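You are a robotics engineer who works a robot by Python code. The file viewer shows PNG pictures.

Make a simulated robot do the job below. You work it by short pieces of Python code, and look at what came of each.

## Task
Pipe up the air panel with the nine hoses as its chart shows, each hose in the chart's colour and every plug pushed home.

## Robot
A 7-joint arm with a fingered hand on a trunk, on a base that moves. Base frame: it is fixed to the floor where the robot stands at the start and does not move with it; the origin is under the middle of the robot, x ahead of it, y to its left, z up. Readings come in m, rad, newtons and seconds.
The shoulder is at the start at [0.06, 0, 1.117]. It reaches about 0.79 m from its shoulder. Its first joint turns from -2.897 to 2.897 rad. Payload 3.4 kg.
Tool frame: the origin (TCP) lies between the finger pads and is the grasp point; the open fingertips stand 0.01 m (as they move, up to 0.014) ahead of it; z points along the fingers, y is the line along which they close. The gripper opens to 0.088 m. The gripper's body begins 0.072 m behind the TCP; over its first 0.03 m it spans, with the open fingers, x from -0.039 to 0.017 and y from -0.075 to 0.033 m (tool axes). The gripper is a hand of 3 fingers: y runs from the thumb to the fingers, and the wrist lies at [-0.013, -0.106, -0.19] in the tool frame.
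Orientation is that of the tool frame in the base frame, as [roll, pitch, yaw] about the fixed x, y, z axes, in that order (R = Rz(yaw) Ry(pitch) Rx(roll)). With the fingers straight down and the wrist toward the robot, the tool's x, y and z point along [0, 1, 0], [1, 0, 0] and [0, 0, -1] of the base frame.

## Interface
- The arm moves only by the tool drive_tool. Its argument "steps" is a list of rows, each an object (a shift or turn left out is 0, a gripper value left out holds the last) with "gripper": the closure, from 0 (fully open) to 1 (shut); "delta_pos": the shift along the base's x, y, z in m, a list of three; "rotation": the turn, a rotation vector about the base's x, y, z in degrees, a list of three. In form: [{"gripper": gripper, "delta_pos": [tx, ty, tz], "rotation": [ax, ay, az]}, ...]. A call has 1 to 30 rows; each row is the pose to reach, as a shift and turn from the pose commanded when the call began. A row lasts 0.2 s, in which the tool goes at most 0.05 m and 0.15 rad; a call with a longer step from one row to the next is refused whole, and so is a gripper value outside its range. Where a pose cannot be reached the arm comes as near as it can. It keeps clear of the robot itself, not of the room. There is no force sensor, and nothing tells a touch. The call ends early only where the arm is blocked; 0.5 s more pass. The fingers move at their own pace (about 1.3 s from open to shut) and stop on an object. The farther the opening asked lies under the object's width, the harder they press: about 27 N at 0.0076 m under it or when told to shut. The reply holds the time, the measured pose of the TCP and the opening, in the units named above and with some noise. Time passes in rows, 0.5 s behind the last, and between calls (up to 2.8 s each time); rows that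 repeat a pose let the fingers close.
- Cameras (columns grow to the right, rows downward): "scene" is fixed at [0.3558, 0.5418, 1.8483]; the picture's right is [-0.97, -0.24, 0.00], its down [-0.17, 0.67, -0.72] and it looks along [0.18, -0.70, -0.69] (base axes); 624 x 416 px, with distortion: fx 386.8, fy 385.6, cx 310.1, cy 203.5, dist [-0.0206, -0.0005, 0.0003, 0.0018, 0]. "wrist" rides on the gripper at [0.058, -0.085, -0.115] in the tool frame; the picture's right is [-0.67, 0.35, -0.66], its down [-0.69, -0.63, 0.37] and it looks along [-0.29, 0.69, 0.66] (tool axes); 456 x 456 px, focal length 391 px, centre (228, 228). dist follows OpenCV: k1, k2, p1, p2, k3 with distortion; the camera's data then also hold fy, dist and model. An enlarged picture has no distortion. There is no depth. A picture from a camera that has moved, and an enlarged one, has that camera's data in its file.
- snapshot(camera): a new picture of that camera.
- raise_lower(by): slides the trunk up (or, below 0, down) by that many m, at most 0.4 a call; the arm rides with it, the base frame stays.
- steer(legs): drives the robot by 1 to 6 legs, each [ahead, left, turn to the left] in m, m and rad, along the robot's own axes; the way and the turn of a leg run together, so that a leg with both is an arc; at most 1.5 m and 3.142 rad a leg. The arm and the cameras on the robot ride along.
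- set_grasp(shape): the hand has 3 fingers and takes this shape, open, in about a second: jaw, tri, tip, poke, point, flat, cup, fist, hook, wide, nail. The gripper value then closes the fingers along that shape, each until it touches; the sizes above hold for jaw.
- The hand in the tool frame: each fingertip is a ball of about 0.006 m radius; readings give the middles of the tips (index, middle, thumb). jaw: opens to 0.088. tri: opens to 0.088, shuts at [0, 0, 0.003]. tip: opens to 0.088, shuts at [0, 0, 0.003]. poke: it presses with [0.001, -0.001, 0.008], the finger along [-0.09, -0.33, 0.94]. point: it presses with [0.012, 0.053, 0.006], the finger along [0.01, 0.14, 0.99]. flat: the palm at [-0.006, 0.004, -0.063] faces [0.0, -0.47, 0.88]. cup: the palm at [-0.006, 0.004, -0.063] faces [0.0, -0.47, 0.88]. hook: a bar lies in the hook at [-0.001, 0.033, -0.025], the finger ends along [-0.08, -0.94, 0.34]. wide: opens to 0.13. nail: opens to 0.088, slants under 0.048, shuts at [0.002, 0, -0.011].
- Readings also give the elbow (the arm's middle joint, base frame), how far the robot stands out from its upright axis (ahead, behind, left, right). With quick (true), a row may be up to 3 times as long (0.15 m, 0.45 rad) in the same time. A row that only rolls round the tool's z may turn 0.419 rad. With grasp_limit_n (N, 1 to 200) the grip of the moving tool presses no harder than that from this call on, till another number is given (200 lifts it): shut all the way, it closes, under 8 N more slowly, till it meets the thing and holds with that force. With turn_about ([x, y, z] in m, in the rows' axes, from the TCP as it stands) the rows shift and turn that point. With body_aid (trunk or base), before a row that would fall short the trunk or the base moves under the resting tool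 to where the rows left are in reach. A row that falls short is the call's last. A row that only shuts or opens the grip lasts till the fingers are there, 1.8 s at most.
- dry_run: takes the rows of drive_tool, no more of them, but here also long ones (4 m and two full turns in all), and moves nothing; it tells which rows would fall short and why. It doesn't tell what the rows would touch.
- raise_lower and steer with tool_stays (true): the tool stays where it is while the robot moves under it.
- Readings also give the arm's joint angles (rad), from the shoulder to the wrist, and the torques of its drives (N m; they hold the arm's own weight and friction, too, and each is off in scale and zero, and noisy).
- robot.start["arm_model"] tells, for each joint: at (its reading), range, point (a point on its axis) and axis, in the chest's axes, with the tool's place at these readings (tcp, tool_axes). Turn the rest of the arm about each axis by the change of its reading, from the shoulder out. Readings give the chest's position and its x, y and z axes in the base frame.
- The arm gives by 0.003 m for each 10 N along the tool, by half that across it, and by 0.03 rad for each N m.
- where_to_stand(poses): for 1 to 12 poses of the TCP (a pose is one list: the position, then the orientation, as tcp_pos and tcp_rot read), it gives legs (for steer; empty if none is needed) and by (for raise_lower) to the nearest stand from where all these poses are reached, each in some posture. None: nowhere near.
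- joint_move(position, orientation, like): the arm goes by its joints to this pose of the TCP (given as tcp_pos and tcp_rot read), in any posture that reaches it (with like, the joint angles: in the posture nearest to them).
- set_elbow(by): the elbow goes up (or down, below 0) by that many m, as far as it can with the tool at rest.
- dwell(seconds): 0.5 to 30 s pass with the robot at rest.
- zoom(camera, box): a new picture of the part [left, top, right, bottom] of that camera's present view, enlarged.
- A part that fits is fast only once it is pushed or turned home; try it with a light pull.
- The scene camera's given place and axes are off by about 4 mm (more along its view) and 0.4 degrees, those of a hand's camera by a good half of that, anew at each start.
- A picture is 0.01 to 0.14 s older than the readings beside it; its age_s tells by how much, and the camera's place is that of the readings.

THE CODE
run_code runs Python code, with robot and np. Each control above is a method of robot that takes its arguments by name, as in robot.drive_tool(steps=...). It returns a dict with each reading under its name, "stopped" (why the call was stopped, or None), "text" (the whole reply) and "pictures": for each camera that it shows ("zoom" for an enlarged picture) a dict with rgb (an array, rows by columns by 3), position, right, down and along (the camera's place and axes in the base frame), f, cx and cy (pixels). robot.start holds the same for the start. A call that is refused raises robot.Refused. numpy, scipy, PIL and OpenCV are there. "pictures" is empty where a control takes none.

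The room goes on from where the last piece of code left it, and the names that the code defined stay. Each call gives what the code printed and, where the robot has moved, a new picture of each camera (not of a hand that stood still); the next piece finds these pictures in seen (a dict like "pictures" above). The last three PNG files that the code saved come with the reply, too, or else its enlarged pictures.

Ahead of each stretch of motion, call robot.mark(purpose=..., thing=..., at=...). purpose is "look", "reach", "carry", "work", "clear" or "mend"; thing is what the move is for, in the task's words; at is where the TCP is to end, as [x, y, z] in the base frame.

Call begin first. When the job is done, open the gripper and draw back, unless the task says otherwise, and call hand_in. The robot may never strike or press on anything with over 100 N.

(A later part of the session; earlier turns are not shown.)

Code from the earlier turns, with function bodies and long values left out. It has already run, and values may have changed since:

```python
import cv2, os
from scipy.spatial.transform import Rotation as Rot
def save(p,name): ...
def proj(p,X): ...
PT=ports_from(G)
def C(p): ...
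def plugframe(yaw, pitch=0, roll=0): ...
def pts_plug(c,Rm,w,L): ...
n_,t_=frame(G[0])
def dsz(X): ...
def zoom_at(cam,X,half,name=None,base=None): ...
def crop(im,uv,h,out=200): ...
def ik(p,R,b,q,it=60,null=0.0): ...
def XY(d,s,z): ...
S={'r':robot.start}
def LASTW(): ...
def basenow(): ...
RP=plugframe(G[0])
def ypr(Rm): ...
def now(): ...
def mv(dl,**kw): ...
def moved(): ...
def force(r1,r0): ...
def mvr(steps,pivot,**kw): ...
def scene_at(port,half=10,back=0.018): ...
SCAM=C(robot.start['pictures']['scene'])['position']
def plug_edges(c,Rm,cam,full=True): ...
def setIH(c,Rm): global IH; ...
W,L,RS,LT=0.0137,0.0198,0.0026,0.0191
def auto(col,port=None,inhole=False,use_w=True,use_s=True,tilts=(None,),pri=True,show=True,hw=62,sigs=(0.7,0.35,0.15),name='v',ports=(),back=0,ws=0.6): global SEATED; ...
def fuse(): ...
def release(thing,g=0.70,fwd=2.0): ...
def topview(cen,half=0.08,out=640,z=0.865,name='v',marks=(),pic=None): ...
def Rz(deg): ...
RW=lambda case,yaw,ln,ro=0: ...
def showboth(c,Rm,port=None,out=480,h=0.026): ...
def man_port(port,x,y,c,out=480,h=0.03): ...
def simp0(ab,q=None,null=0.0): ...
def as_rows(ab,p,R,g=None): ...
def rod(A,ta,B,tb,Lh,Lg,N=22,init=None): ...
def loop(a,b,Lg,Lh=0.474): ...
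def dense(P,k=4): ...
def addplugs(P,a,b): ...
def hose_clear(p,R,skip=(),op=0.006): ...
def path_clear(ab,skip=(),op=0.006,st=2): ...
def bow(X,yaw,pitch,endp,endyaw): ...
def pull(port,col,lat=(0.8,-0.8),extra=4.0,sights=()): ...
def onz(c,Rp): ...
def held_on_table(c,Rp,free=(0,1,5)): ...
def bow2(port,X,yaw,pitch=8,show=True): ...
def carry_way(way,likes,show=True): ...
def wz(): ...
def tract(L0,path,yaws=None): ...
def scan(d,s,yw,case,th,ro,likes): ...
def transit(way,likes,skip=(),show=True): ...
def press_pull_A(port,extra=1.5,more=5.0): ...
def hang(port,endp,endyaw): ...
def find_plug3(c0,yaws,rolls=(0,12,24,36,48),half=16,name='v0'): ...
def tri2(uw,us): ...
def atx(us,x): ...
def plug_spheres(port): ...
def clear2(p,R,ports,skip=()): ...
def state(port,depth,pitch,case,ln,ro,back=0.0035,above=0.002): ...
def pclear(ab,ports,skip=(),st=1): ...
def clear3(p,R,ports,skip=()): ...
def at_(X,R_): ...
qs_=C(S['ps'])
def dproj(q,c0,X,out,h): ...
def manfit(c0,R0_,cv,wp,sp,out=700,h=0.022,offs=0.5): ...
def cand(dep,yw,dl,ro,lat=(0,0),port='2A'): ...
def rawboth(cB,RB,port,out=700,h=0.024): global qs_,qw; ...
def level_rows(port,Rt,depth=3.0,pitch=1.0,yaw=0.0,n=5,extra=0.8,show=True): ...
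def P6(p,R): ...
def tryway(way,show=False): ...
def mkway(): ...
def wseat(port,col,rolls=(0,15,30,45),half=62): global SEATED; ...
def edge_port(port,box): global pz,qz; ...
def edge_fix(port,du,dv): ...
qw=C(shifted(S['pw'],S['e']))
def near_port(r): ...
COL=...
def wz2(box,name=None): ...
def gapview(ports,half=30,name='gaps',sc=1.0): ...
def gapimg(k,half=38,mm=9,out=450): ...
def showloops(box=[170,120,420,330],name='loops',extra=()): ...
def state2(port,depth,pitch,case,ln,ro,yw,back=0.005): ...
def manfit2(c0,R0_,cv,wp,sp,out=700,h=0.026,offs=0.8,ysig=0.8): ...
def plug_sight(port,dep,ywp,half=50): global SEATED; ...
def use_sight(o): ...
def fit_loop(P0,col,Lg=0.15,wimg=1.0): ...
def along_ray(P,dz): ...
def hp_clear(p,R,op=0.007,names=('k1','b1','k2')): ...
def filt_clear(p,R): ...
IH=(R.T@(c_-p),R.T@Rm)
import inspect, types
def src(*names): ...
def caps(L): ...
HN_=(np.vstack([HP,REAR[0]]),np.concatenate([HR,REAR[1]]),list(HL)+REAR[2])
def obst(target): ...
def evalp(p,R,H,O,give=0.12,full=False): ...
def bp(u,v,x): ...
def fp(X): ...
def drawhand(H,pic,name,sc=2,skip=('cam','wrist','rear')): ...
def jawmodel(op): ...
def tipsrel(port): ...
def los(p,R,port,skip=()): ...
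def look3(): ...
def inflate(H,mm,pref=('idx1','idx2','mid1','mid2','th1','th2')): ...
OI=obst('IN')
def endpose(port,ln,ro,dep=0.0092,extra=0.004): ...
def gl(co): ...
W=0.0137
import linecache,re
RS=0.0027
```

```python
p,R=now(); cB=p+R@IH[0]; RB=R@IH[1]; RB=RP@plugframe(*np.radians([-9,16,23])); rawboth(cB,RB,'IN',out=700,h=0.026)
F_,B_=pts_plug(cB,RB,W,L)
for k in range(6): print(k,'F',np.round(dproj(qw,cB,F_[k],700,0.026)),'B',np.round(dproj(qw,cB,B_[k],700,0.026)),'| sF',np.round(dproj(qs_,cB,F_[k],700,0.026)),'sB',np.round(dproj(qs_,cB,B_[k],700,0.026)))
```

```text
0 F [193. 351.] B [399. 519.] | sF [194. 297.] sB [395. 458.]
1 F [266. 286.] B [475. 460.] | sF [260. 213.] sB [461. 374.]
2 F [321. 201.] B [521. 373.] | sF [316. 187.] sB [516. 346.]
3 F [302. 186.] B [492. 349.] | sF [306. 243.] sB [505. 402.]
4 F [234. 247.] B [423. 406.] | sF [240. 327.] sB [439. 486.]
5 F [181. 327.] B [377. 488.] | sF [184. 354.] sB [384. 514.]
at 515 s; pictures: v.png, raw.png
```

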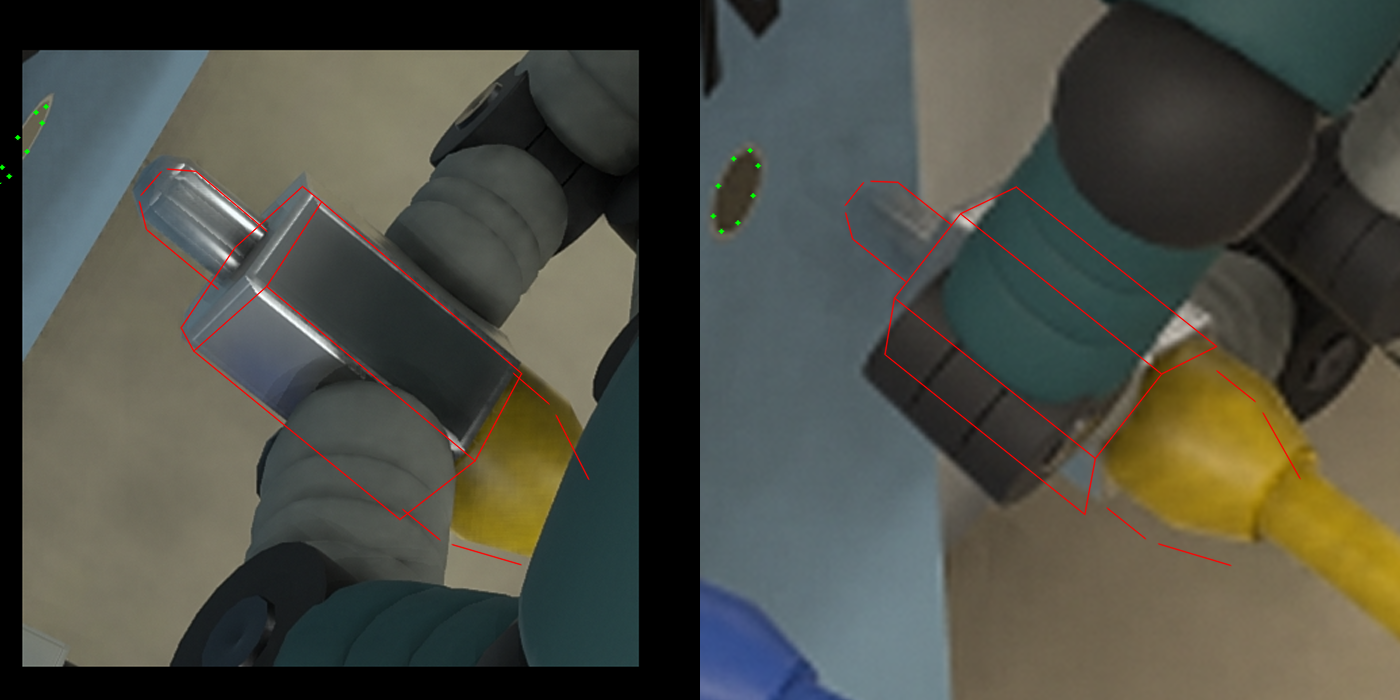

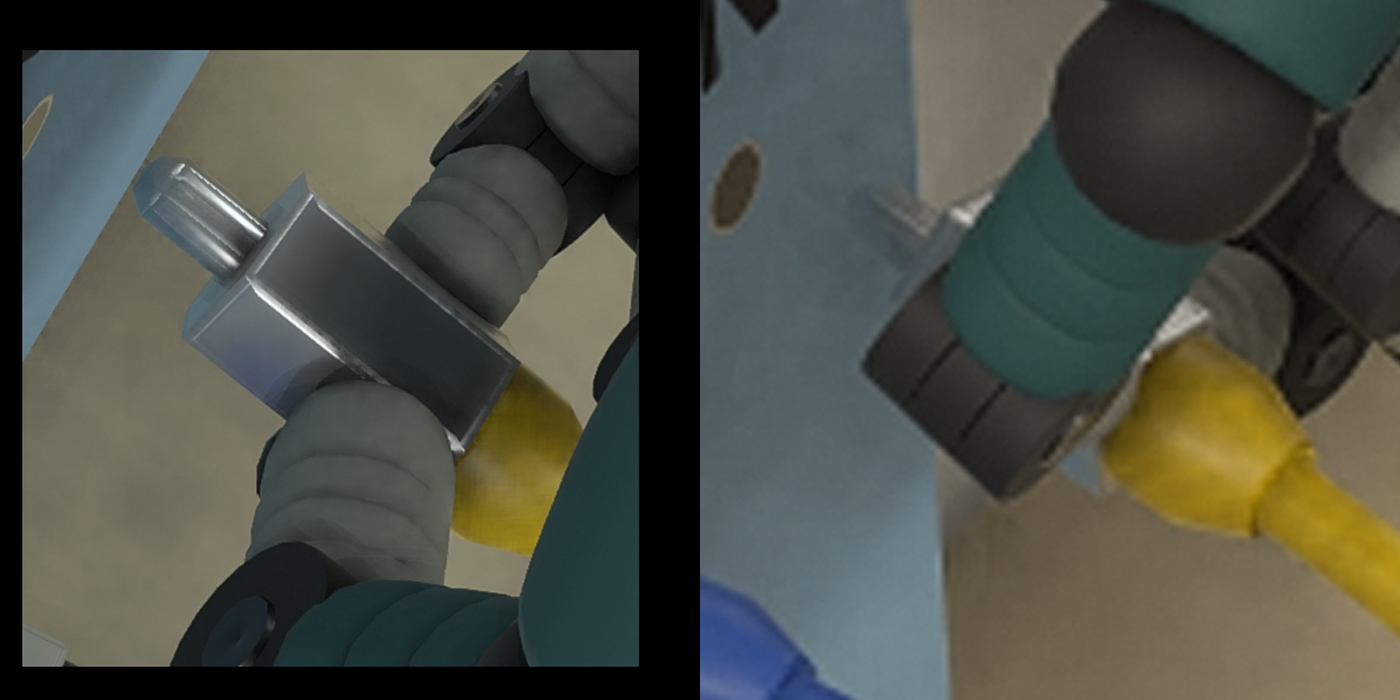

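```python
wp=[(0,'F',186,338),(5,'F',184,315),(1,'F',250,277),(2,'F',314,195),(3,'F',305,173),(1,'B',462,455),(2,'B',521,362),(LT,'A',148,176),(0,'L',280,412)]
sp=[(2,'B',511,318),(5,'B',400,493),(1,'F',251,211),(-0.0222,'A',583,490)]
c_,Rm=manfit2(cB,RB,cB,wp,sp); setIH(c_,Rm); S['o']=np.zeros(3); showboth(c_,Rm,'IN',out=600); print('tip-port',np.round(dsz(c_+Rm[:,0]*LT-PT['IN'])*1000,1))
```

```text
res [ 0.5  0.2  1.5 -0.6  0.   0.4 -1.2 -0.3 -0.1  1.1  1.  -1.1 -1.   1.  -0.4 -0.8 -0.1  0.  -0.1 -0.3 -0.6 -0.3 -0.6  0.3  1.2 -0.6  0.  -0.1  0.3 -0.2  0.2
 -0.  -0.4  0.  -0.2] off [-0.4 -0.1 -0.2]
tip sigma [0.1 0.1 0.7]
plug [ 0.7263 -0.19    0.981 ] ypr [-8.4 11.6 16.9] | in hand [  6.8  -1.  -11.3] tilt 8.6 skew 1.2
tip-port [-8.9 -2.4  1.5]
at 515 s; pictures: v.png
```

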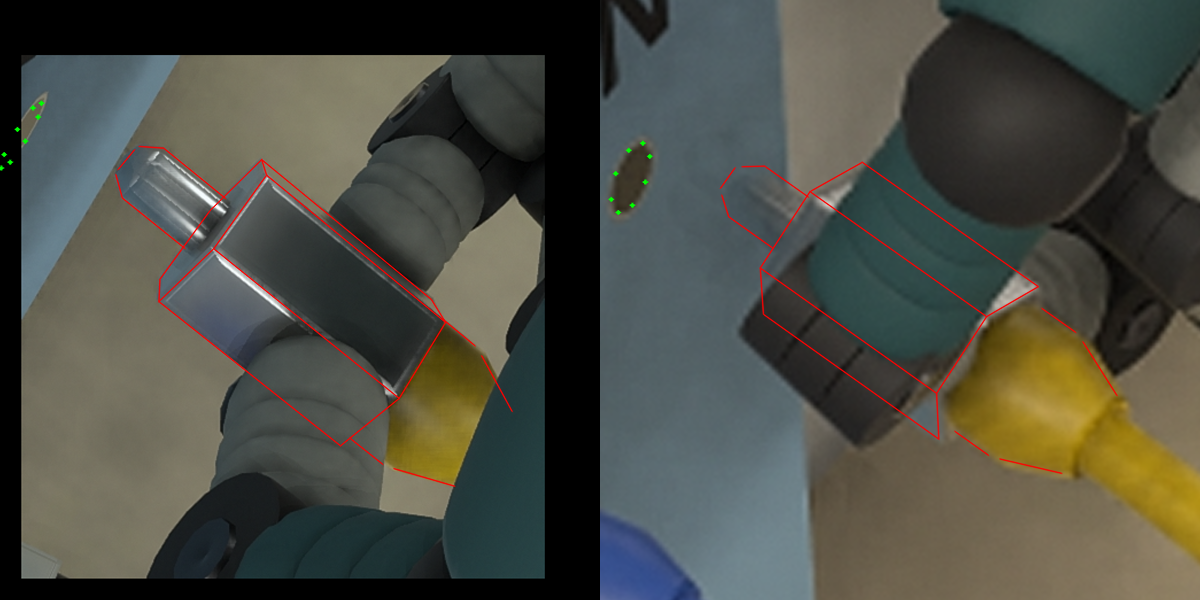

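```python
p,R=now(); TIPV=IH[0]+IH[1][:,0]*LT; Rt=RW('A',2.5,21.5,32); rv=np.degrees(Rot.from_matrix(Rt@R.T).as_rotvec()); print(np.round(dsz(rv),1))
pe=PT['IN']-Rt@TIPV; p_,R_=state('IN',0.0092,0,'A',21.5,32); print(np.round(ik(p_+n_*0.004,Rt,basenow(),np.array(S['r']['joint angles']),null=0.0)[0],2),evalp(p_+n_*0.004,Rt,HN_,OI,full=True))
robot.mark(purpose='work',thing='yellow hose, plug for IN',at=[float(a) for a in p_])
r=mvr([(3,1.3,-0.7,rv*0.5),(6,2.3,-1.4,rv),(7.2,2.5,-1.5,rv)],TIPV); moved(); fuse(); FREE=r
u=proj(C(LASTW()),PT['IN']); edge_port('IN',[int(u[0]-35),int(u[1]-35),int(u[0]+45),int(u[1]+45)])
ps=scene_at('IN',10,0.012); save(cv2.resize(np.asarray(ps['rgb']).astype(np.uint8),None,fx=1.5,fy=1.5,interpolation=cv2.INTER_CUBIC),'zs')
```

```text
[0.4 1.3 2.9]
[ 0.44  1.18  0.16  0.54 -0.14  1.11  1.38] (np.float64(3.4), {'block': (3.4, 'idx0')})
t 516.6 stopped None tcp dsz [ 0.7301 -0.1828  0.9668] open 0.0078 q [0.469, 1.045, 0.159, 0.805, -0.138, 0.972, 1.403] tq [-0.56, -14.22, 0.49, -5.51, -0.06, -0.19, 0.01]
moved fk [ 6.6  3.  -1.2] tcp [ 4.6  3.  -2. ]
at 517 s; pictures: scene, wrist, z.png, zs.png
```

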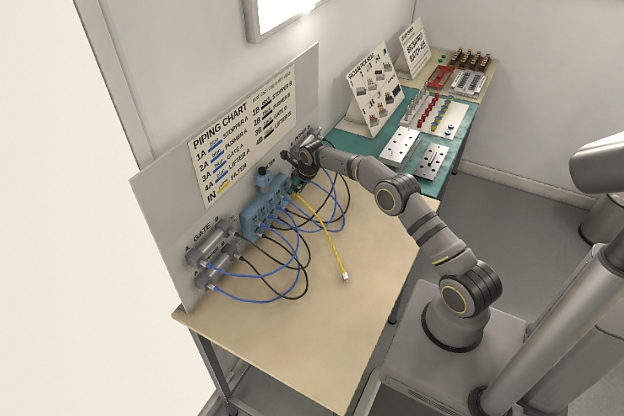

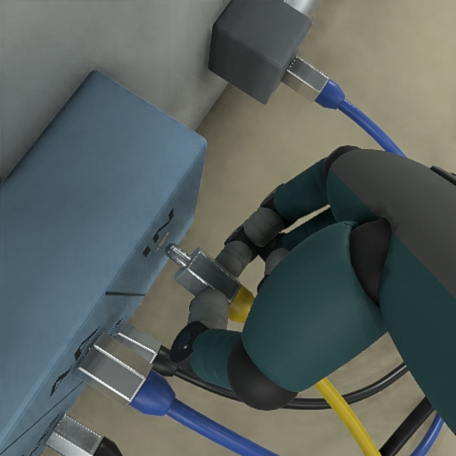

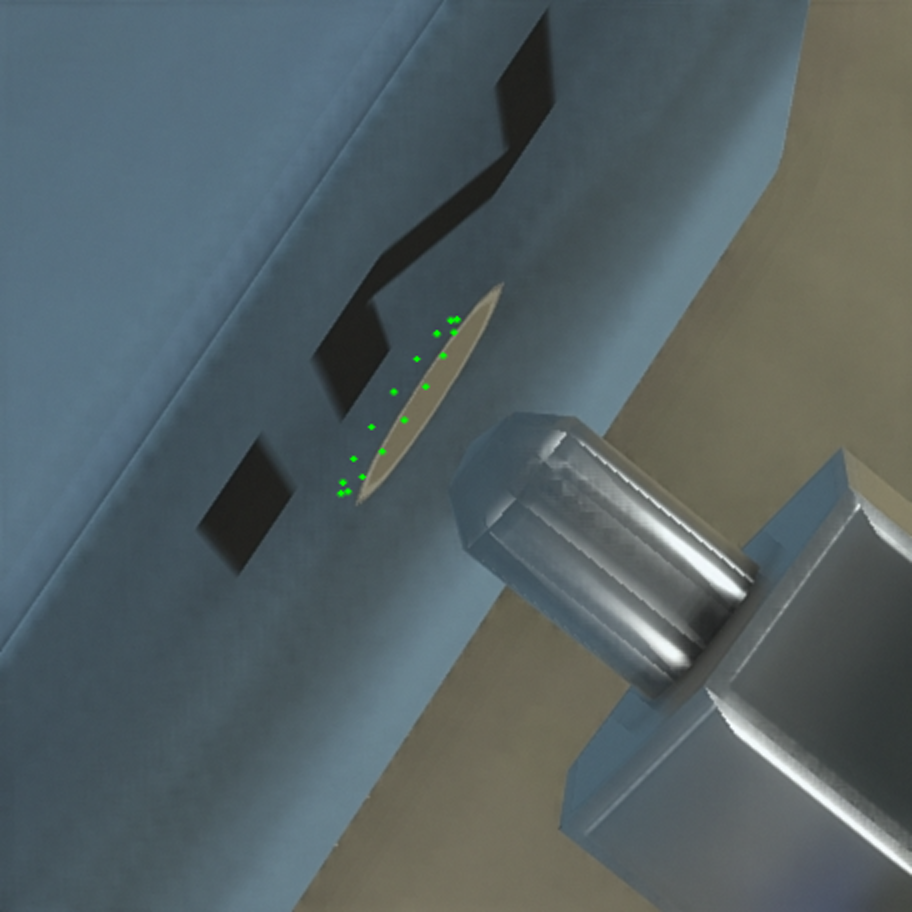

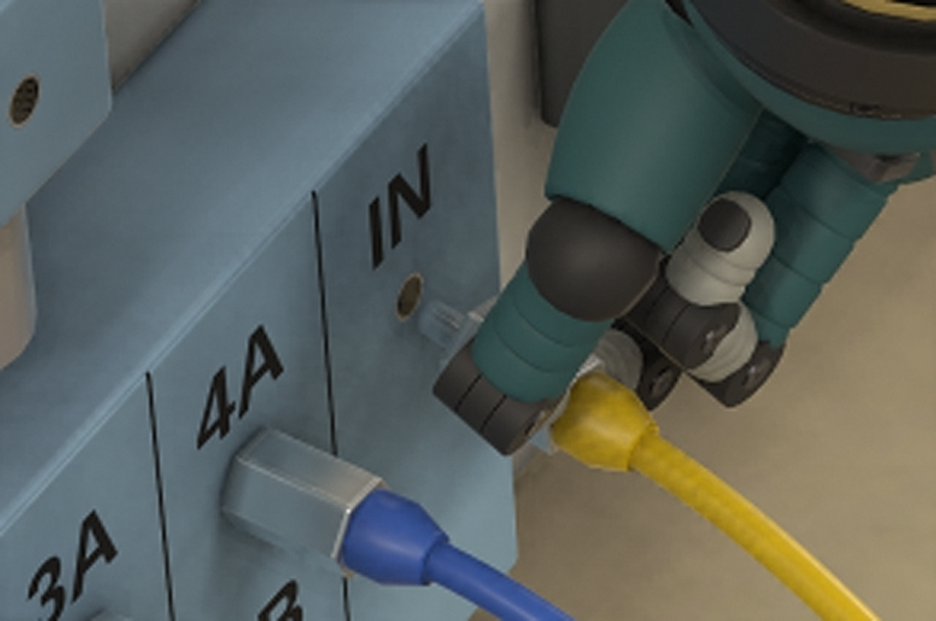

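```python
edge_fix('IN',31,-12); p,R=now(); cB=p+R@IH[0]; RB=R@IH[1]; print('tip-port',np.round(dsz(cB+RB[:,0]*LT-PT['IN'])*1000,1),ypr(RB))
S['pw']=zoom_at('wrist',cB,66); S['ps']=scene_at('IN',10,0.018); rawboth(cB,RB,'IN',out=700,h=0.026)
```

```text
stand shift [ 0.4  0.4 -0.1] [-0.7  0.3  0.7  0.4 -0.2  0.2 -0.3  0.   0.8  0.9  0.2]
tip-port [-2.3  0.5 -1.3] [-5.9 10.7 17.4]
at 517 s; pictures: v.png, raw.png
```

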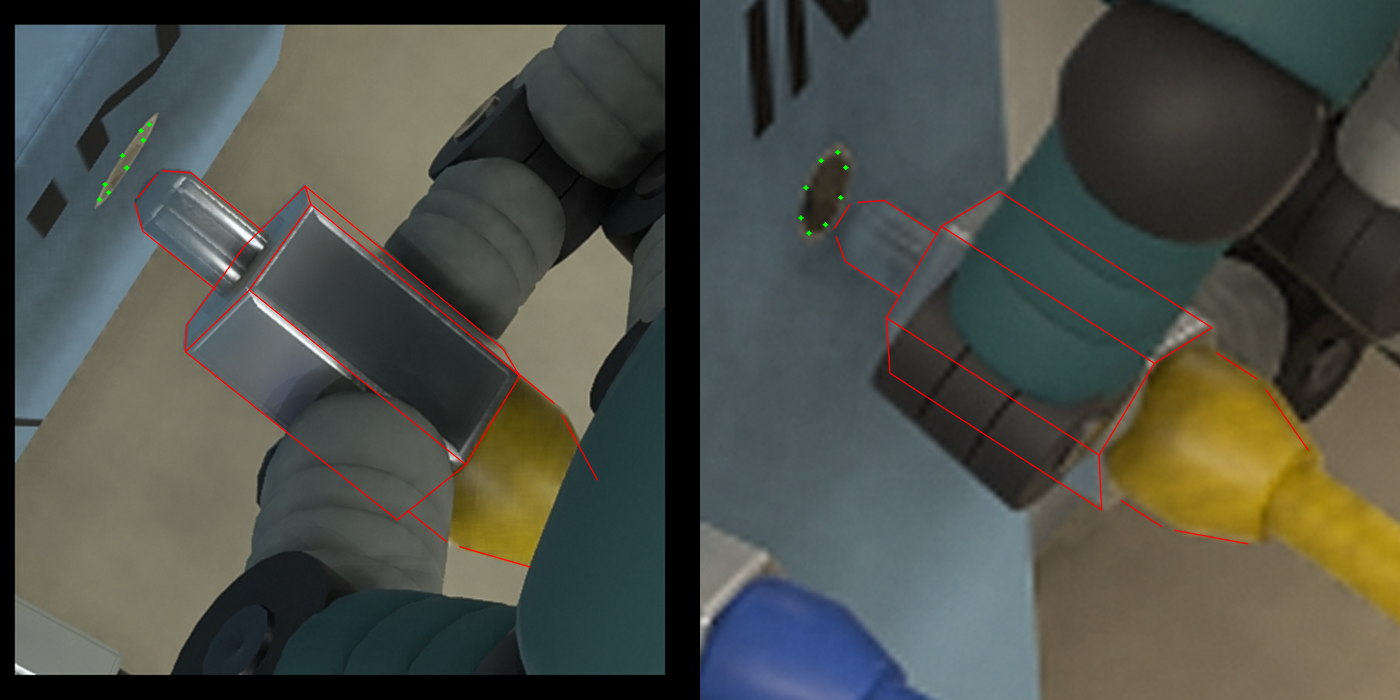

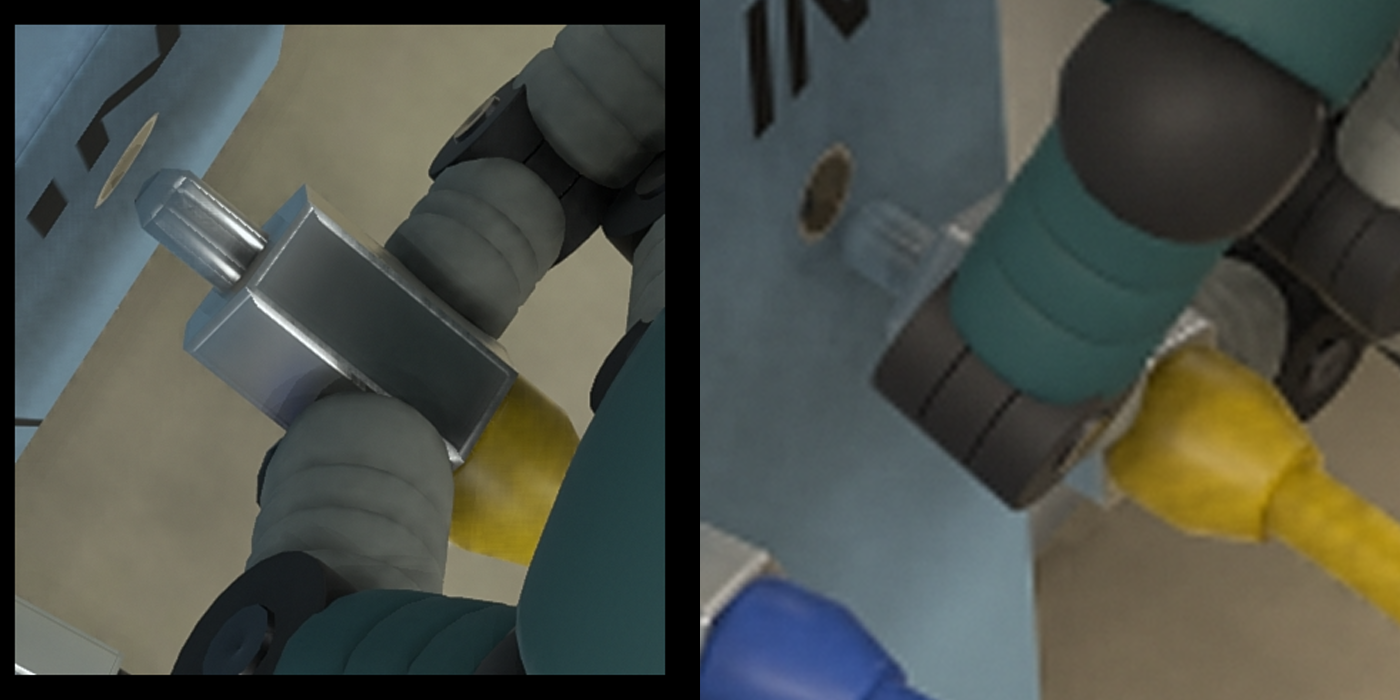

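```python
r=mv([(1.5,-0.3,1.0),(3.8,-0.5,1.3),(5.8,-0.6,1.4)]); moved(); fuse(); print(force(r,FREE),r['fingertips'])
u=proj(C(LASTW()),PT['IN']); edge_port('IN',[int(u[0]-35),int(u[1]-35),int(u[0]+45),int(u[1]+45)])
ps=scene_at('IN',10,0.012); save(cv2.resize(np.asarray(ps['rgb']).astype(np.uint8),None,fx=1.5,fy=1.5,interpolation=cv2.INTER_CUBIC),'zs')
```

```text
t 517.5 stopped None tcp dsz [ 0.7359 -0.1829  0.9679] open 0.0075 q [0.459, 1.086, 0.157, 0.731, -0.138, 1.007, 1.401] tq [-0.35, -16.16, 0.94, -7.01, 0.16, -1.33, 0.08]
moved fk [ 4.8 -1.6 -0.3] tcp [ 5.8 -0.   1.1]
[ 4.6 -1.5  1.5] [[0.0035, 0.0089, -0.0115], [-0.0074, -0.0015, -0.0491], [0.0024, -0.0116, -0.0133]]
at 518 s; pictures: scene, wrist, z.png, zs.png
```

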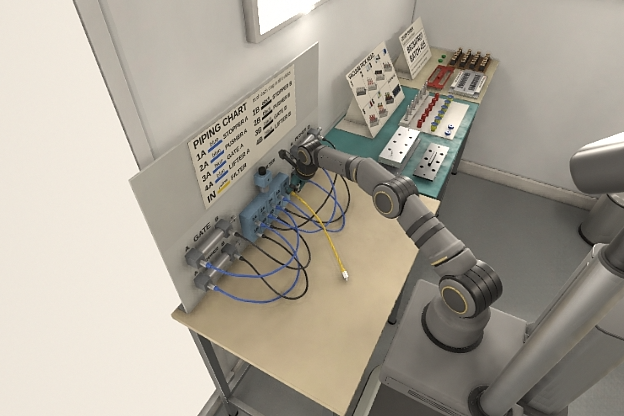

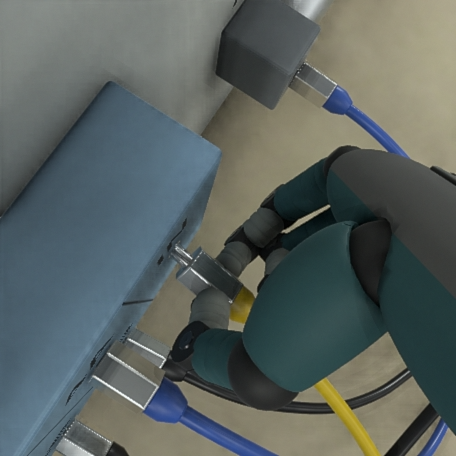

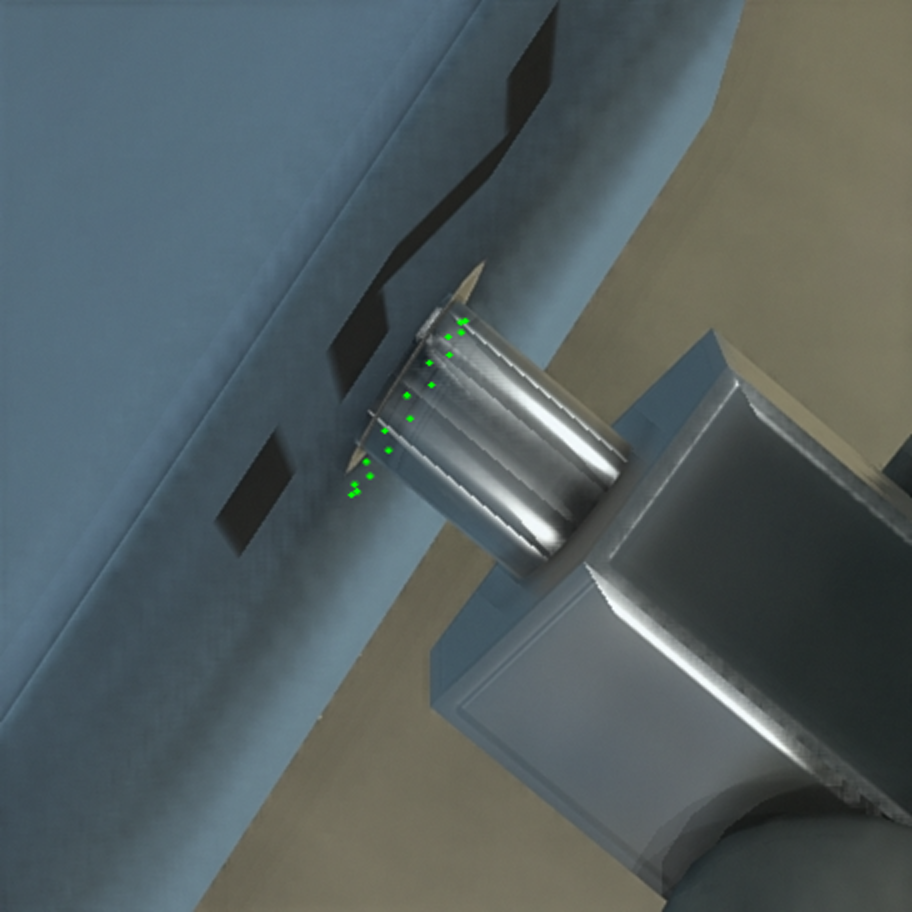

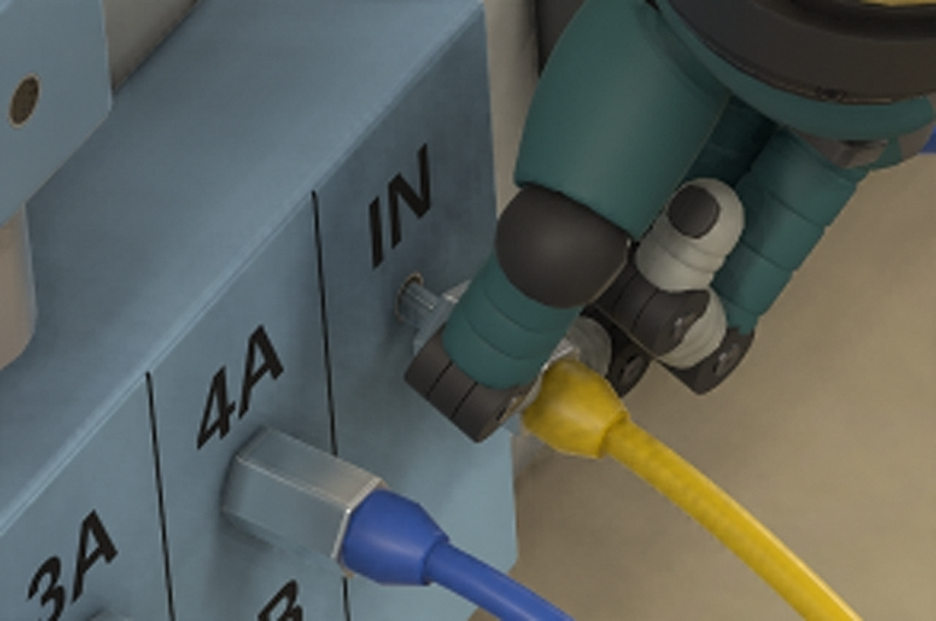

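```python
edge_fix('IN',7,-40); p,R=now(); cB=p+R@IH[0]; RB=R@IH[1]; print('tip-port',np.round(dsz(cB+RB[:,0]*LT-PT['IN'])*1000,1),ypr(RB)); tips=tipsrel('IN')
S['pw']=zoom_at('wrist',cB,66); S['ps']=scene_at('IN',10,0.018); rawboth(cB,RB,'IN',out=700,h=0.026)
```

```text
stand shift [-0.5  0.9  0. ] [-0.1  0.9 -0.3  1.4  0.   0.5  0.1  0.  -0.   1.  -0.4]
tip-port [ 2.8  0.4 -0.7] [-5.9 10.6 17.4]
[[-18.7, -5.6, -10.3], [-42.5, -14.2, 21.3], [-21.0, 11.0, 1.6]]
at 518 s; pictures: v.png, raw.png
```

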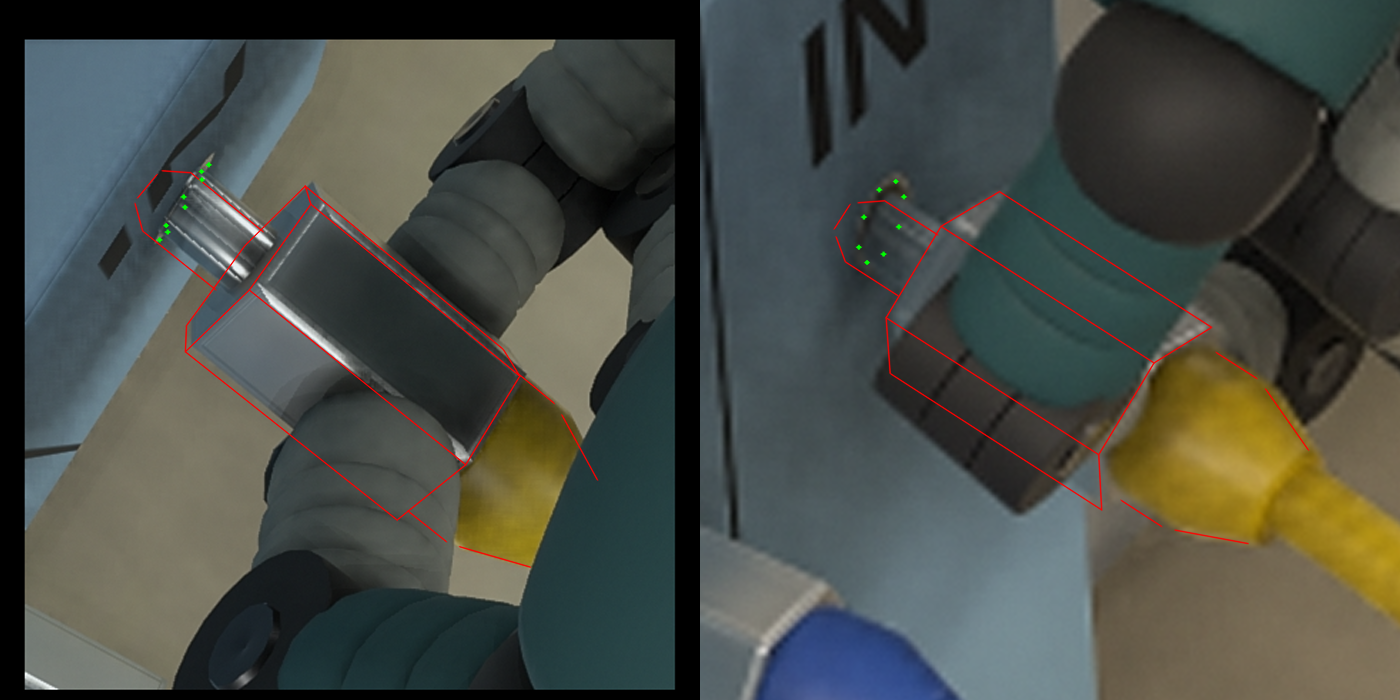

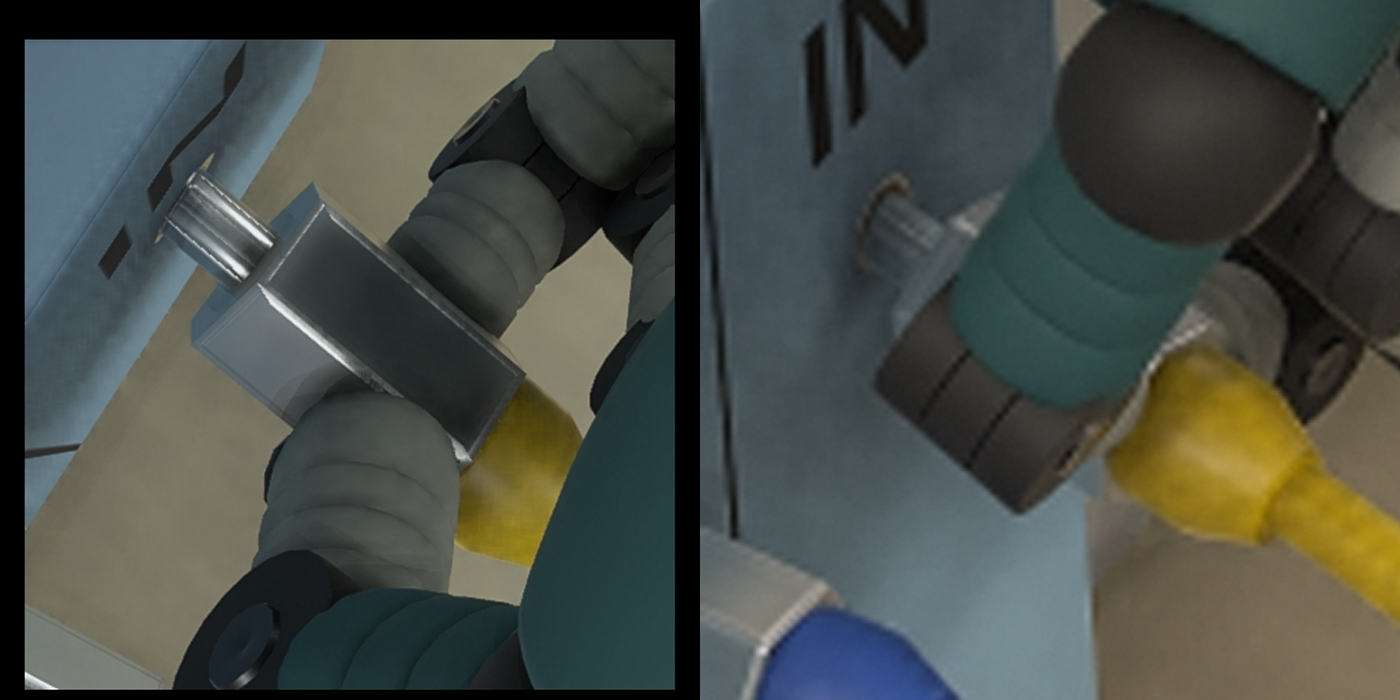

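```python
r=mv([(1,-0.9,1.8),(2,-1.8,3.6),(3,-2.5,5.2)]); moved(); fuse(); print(force(r,FREE),r['fingertips']); tips=tipsrel('IN')
a=gapimg('IN',half=70,mm=22,out=600); ps=scene_at('IN',10,0.014); b_=crop(np.asarray(ps['rgb']).astype(np.uint8),proj(C(ps),PT['IN']-n_*0.014),C(ps)['f']/np.linalg.norm(PT['IN']-SCAM)*0.028,600); save(np.hstack([a,b_]),'g')
```

```text
t 518.5 stopped None tcp dsz [ 0.7368 -0.1849  0.9702] open 0.0069 q [0.457, 1.121, 0.159, 0.654, -0.138, 1.056, 1.388] tq [-1.36, -18.58, 1.79, -8.62, 0.53, -1.8, 0.11]
moved fk [ 2.  -2.8  3.6] tcp [ 0.9 -2.   2.3]
[ 6.  -0.4  5.3] [[0.0035, 0.0089, -0.0115], [-0.0074, -0.0015, -0.0491], [0.0019, -0.0093, -0.0121]]
[[-17.6, -9.1, -7.3], [-41.1, -17.9, 24.5], [-19.9, 6.2, 2.4]]
at 519 s; pictures: scene, wrist, g.png
```

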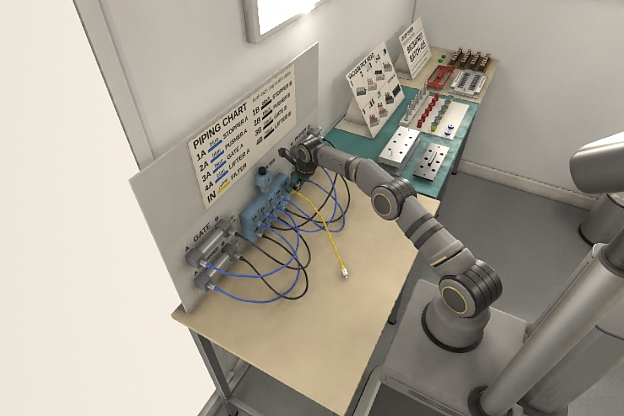

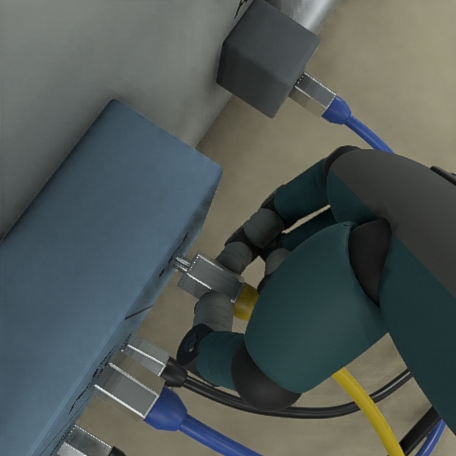

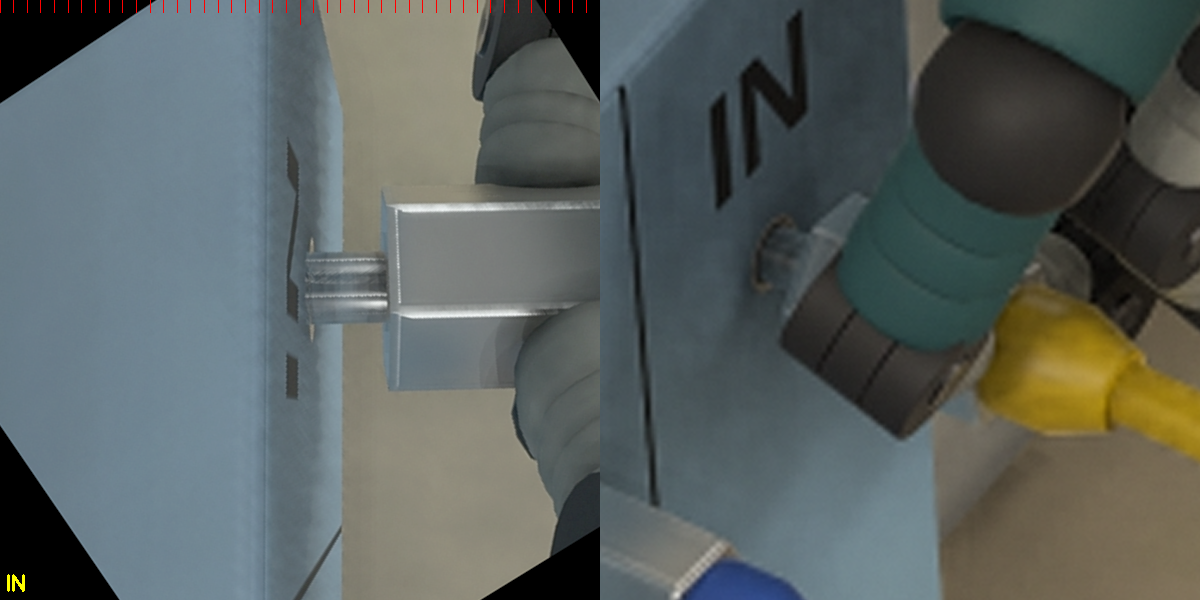

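```python
def gv(port,half=60,mm=12):
    a=gapimg(port,half=half,mm=mm,out=600); ps=scene_at(port,10,0.014); b_=crop(np.asarray(ps['rgb']).astype(np.uint8),proj(C(ps),PT[port]-n_*0.014),C(ps)['f']/np.linalg.norm(PT[port]-SCAM)*0.028,600); save(np.hstack([a,b_]),'g'); print('camera',np.round(dsz(C(LASTW())['position']),4))
r=mv([(3,0.5,0.8),(6.5,1.0,1.4),(9.5,1.4,1.9),(12,1.7,2.2)]); moved(); fuse(); print(force(r,FREE),r['fingertips']); tips=tipsrel('IN'); gv('IN')
```

```text
t 519.8 stopped None tcp dsz [ 0.7464 -0.1853  0.9732] open 0.0066 q [0.429, 1.248, 0.155, 0.421, -0.14, 1.166, 1.384] tq [-4.35, -21.07, 2.81, -10.39, 1.29, -3.72, 0.33]
moved fk [ 9.4  0.2 -0.4] tcp [ 9.6 -0.4  3. ]
[16.   0.3  6.5] [[0.0033, 0.0086, -0.0092], [-0.0074, -0.0015, -0.0491], [-0.001, -0.0095, -0.0125]]
[[-7.4, -7.5, -6.5], [-31.4, -17.7, 27.1], [-13.1, 6.7, 4.5]]
camera [ 0.7555 -0.1816  1.1272]
at 520 s; pictures: scene, wrist, g.png
```

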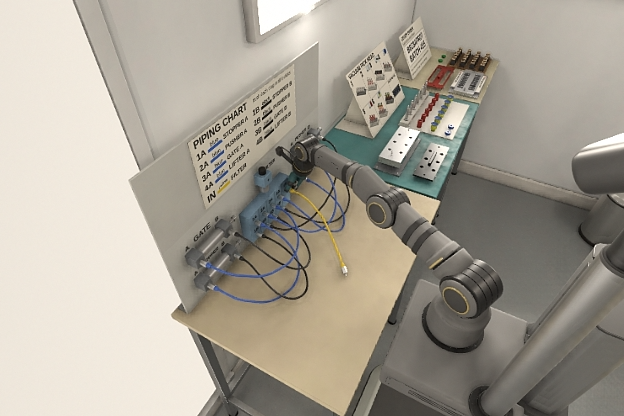

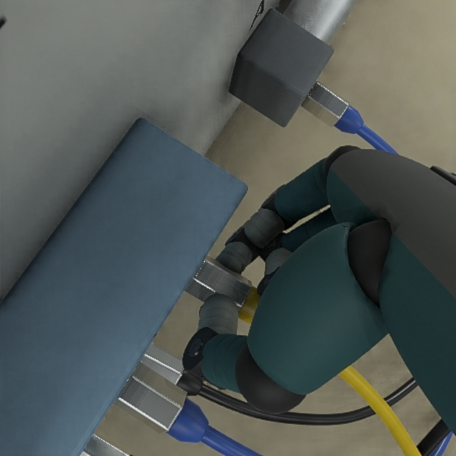

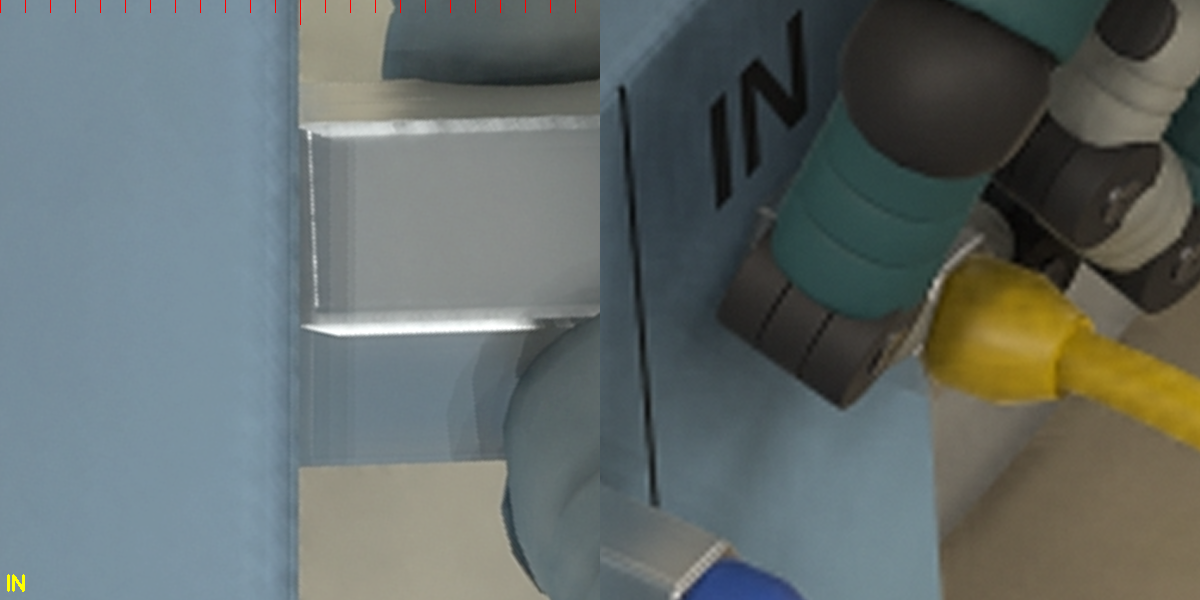

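```python
r=mv([(0,0.8,0.3),(-4.5,0.0,-1.0),(-9.5,-1.2,-2.2)]); moved(); fuse(); print(force(r,FREE),r['fingertips']); tips=tipsrel('IN'); gv('IN')
```

```text
t 520.9 stopped None tcp dsz [ 0.743  -0.1854  0.9718] open 0.0066 q [0.447, 1.152, 0.157, 0.593, -0.134, 1.082, 1.388] tq [0.1, -16.39, 0.04, -6.06, 0.03, 0.34, -0.07]
moved fk [-3.9  2.5  2.2] tcp [-3.4 -0.2 -1.4]
[-4.3  0.5  4. ] [[0.0033, 0.0086, -0.0092], [-0.0074, -0.0015, -0.0491], [0.0016, -0.0097, -0.0118]]
[[-9.8, -7.1, -7.5], [-34.0, -17.4, 25.9], [-13.0, 7.3, 3.8]]
camera [ 0.7527 -0.1806  1.1266]
at 521 s; pictures: scene, wrist, g.png
```

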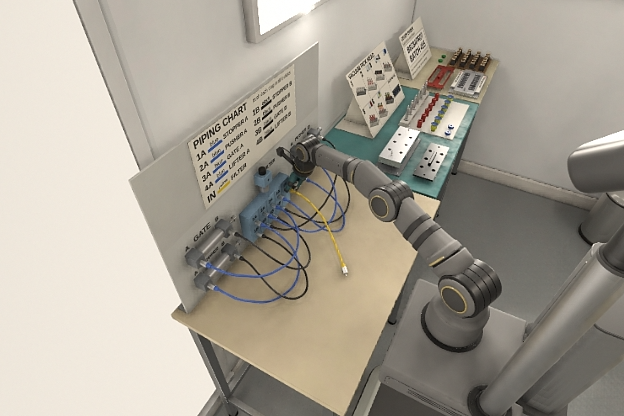

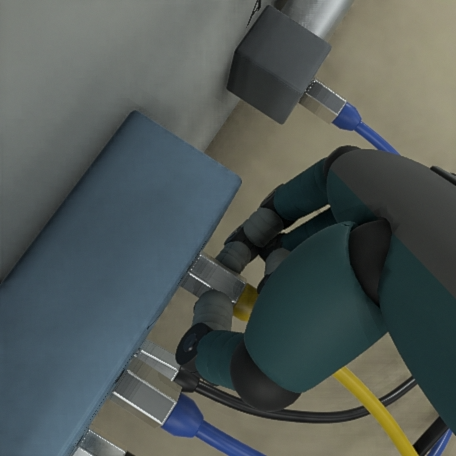

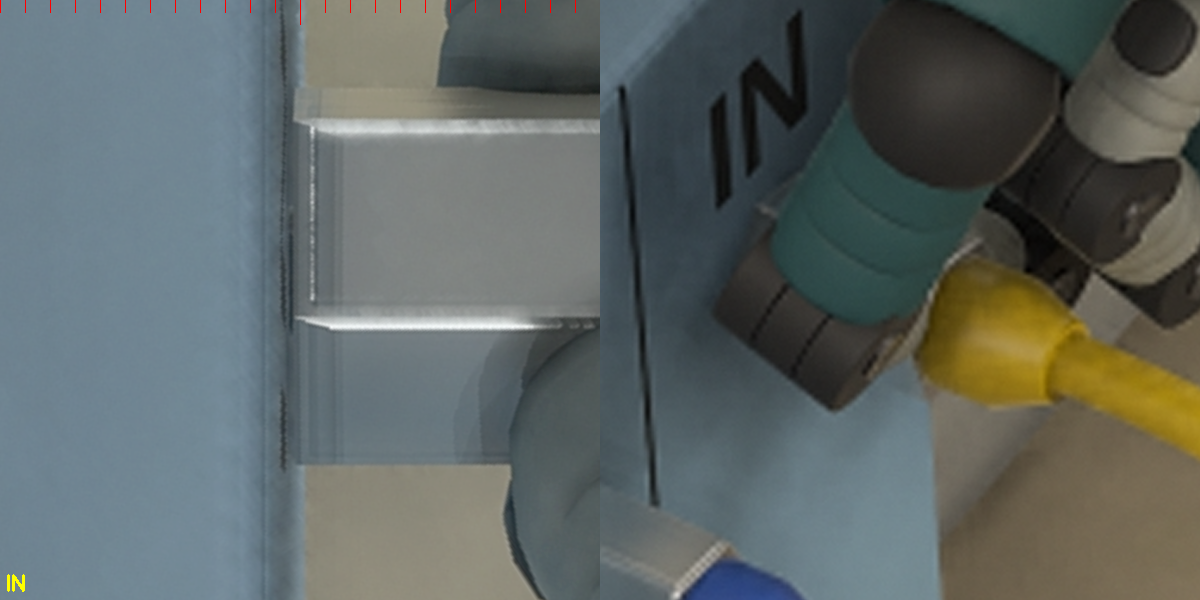

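```python
r=release('yellow hose, plug IN',g=0.75,fwd=0.8); fuse(); print(r['fingertips']); print('camera',np.round(dsz(C(LASTW())['position']),4))
ims=[]
for k,h in (('IN',42),('4A',40),('4B',30),('3A',36),('3B',28),('LIA',24)):
    try: ims.append(gapimg(k,half=h,mm=10,out=460))
    except Exception as e: print(k,e); ims.append(np.zeros((460,460,3),np.uint8))
save(np.vstack([np.hstack(ims[:3]),np.hstack(ims[3:])]),'g')
topview(XY(0.55,-0.10,0.865),half=0.16,out=700,name='tv')
```

```text
t 522.2 stopped None tcp dsz [ 0.7424 -0.1853  0.9725] open 0.0227 q [0.449, 1.154, 0.157, 0.588, -0.134, 1.086, 1.388] tq [-0.14, -14.8, 0.52, -5.2, -0.03, -0.23, -0.04]
[[0.0024, 0.0179, -0.01], [-0.0064, -0.0032, -0.0414], [0.0015, -0.0167, -0.0112]]
camera [ 0.7505 -0.1813  1.1275]
at 522 s; pictures: scene, wrist, g.png, tv.png
```

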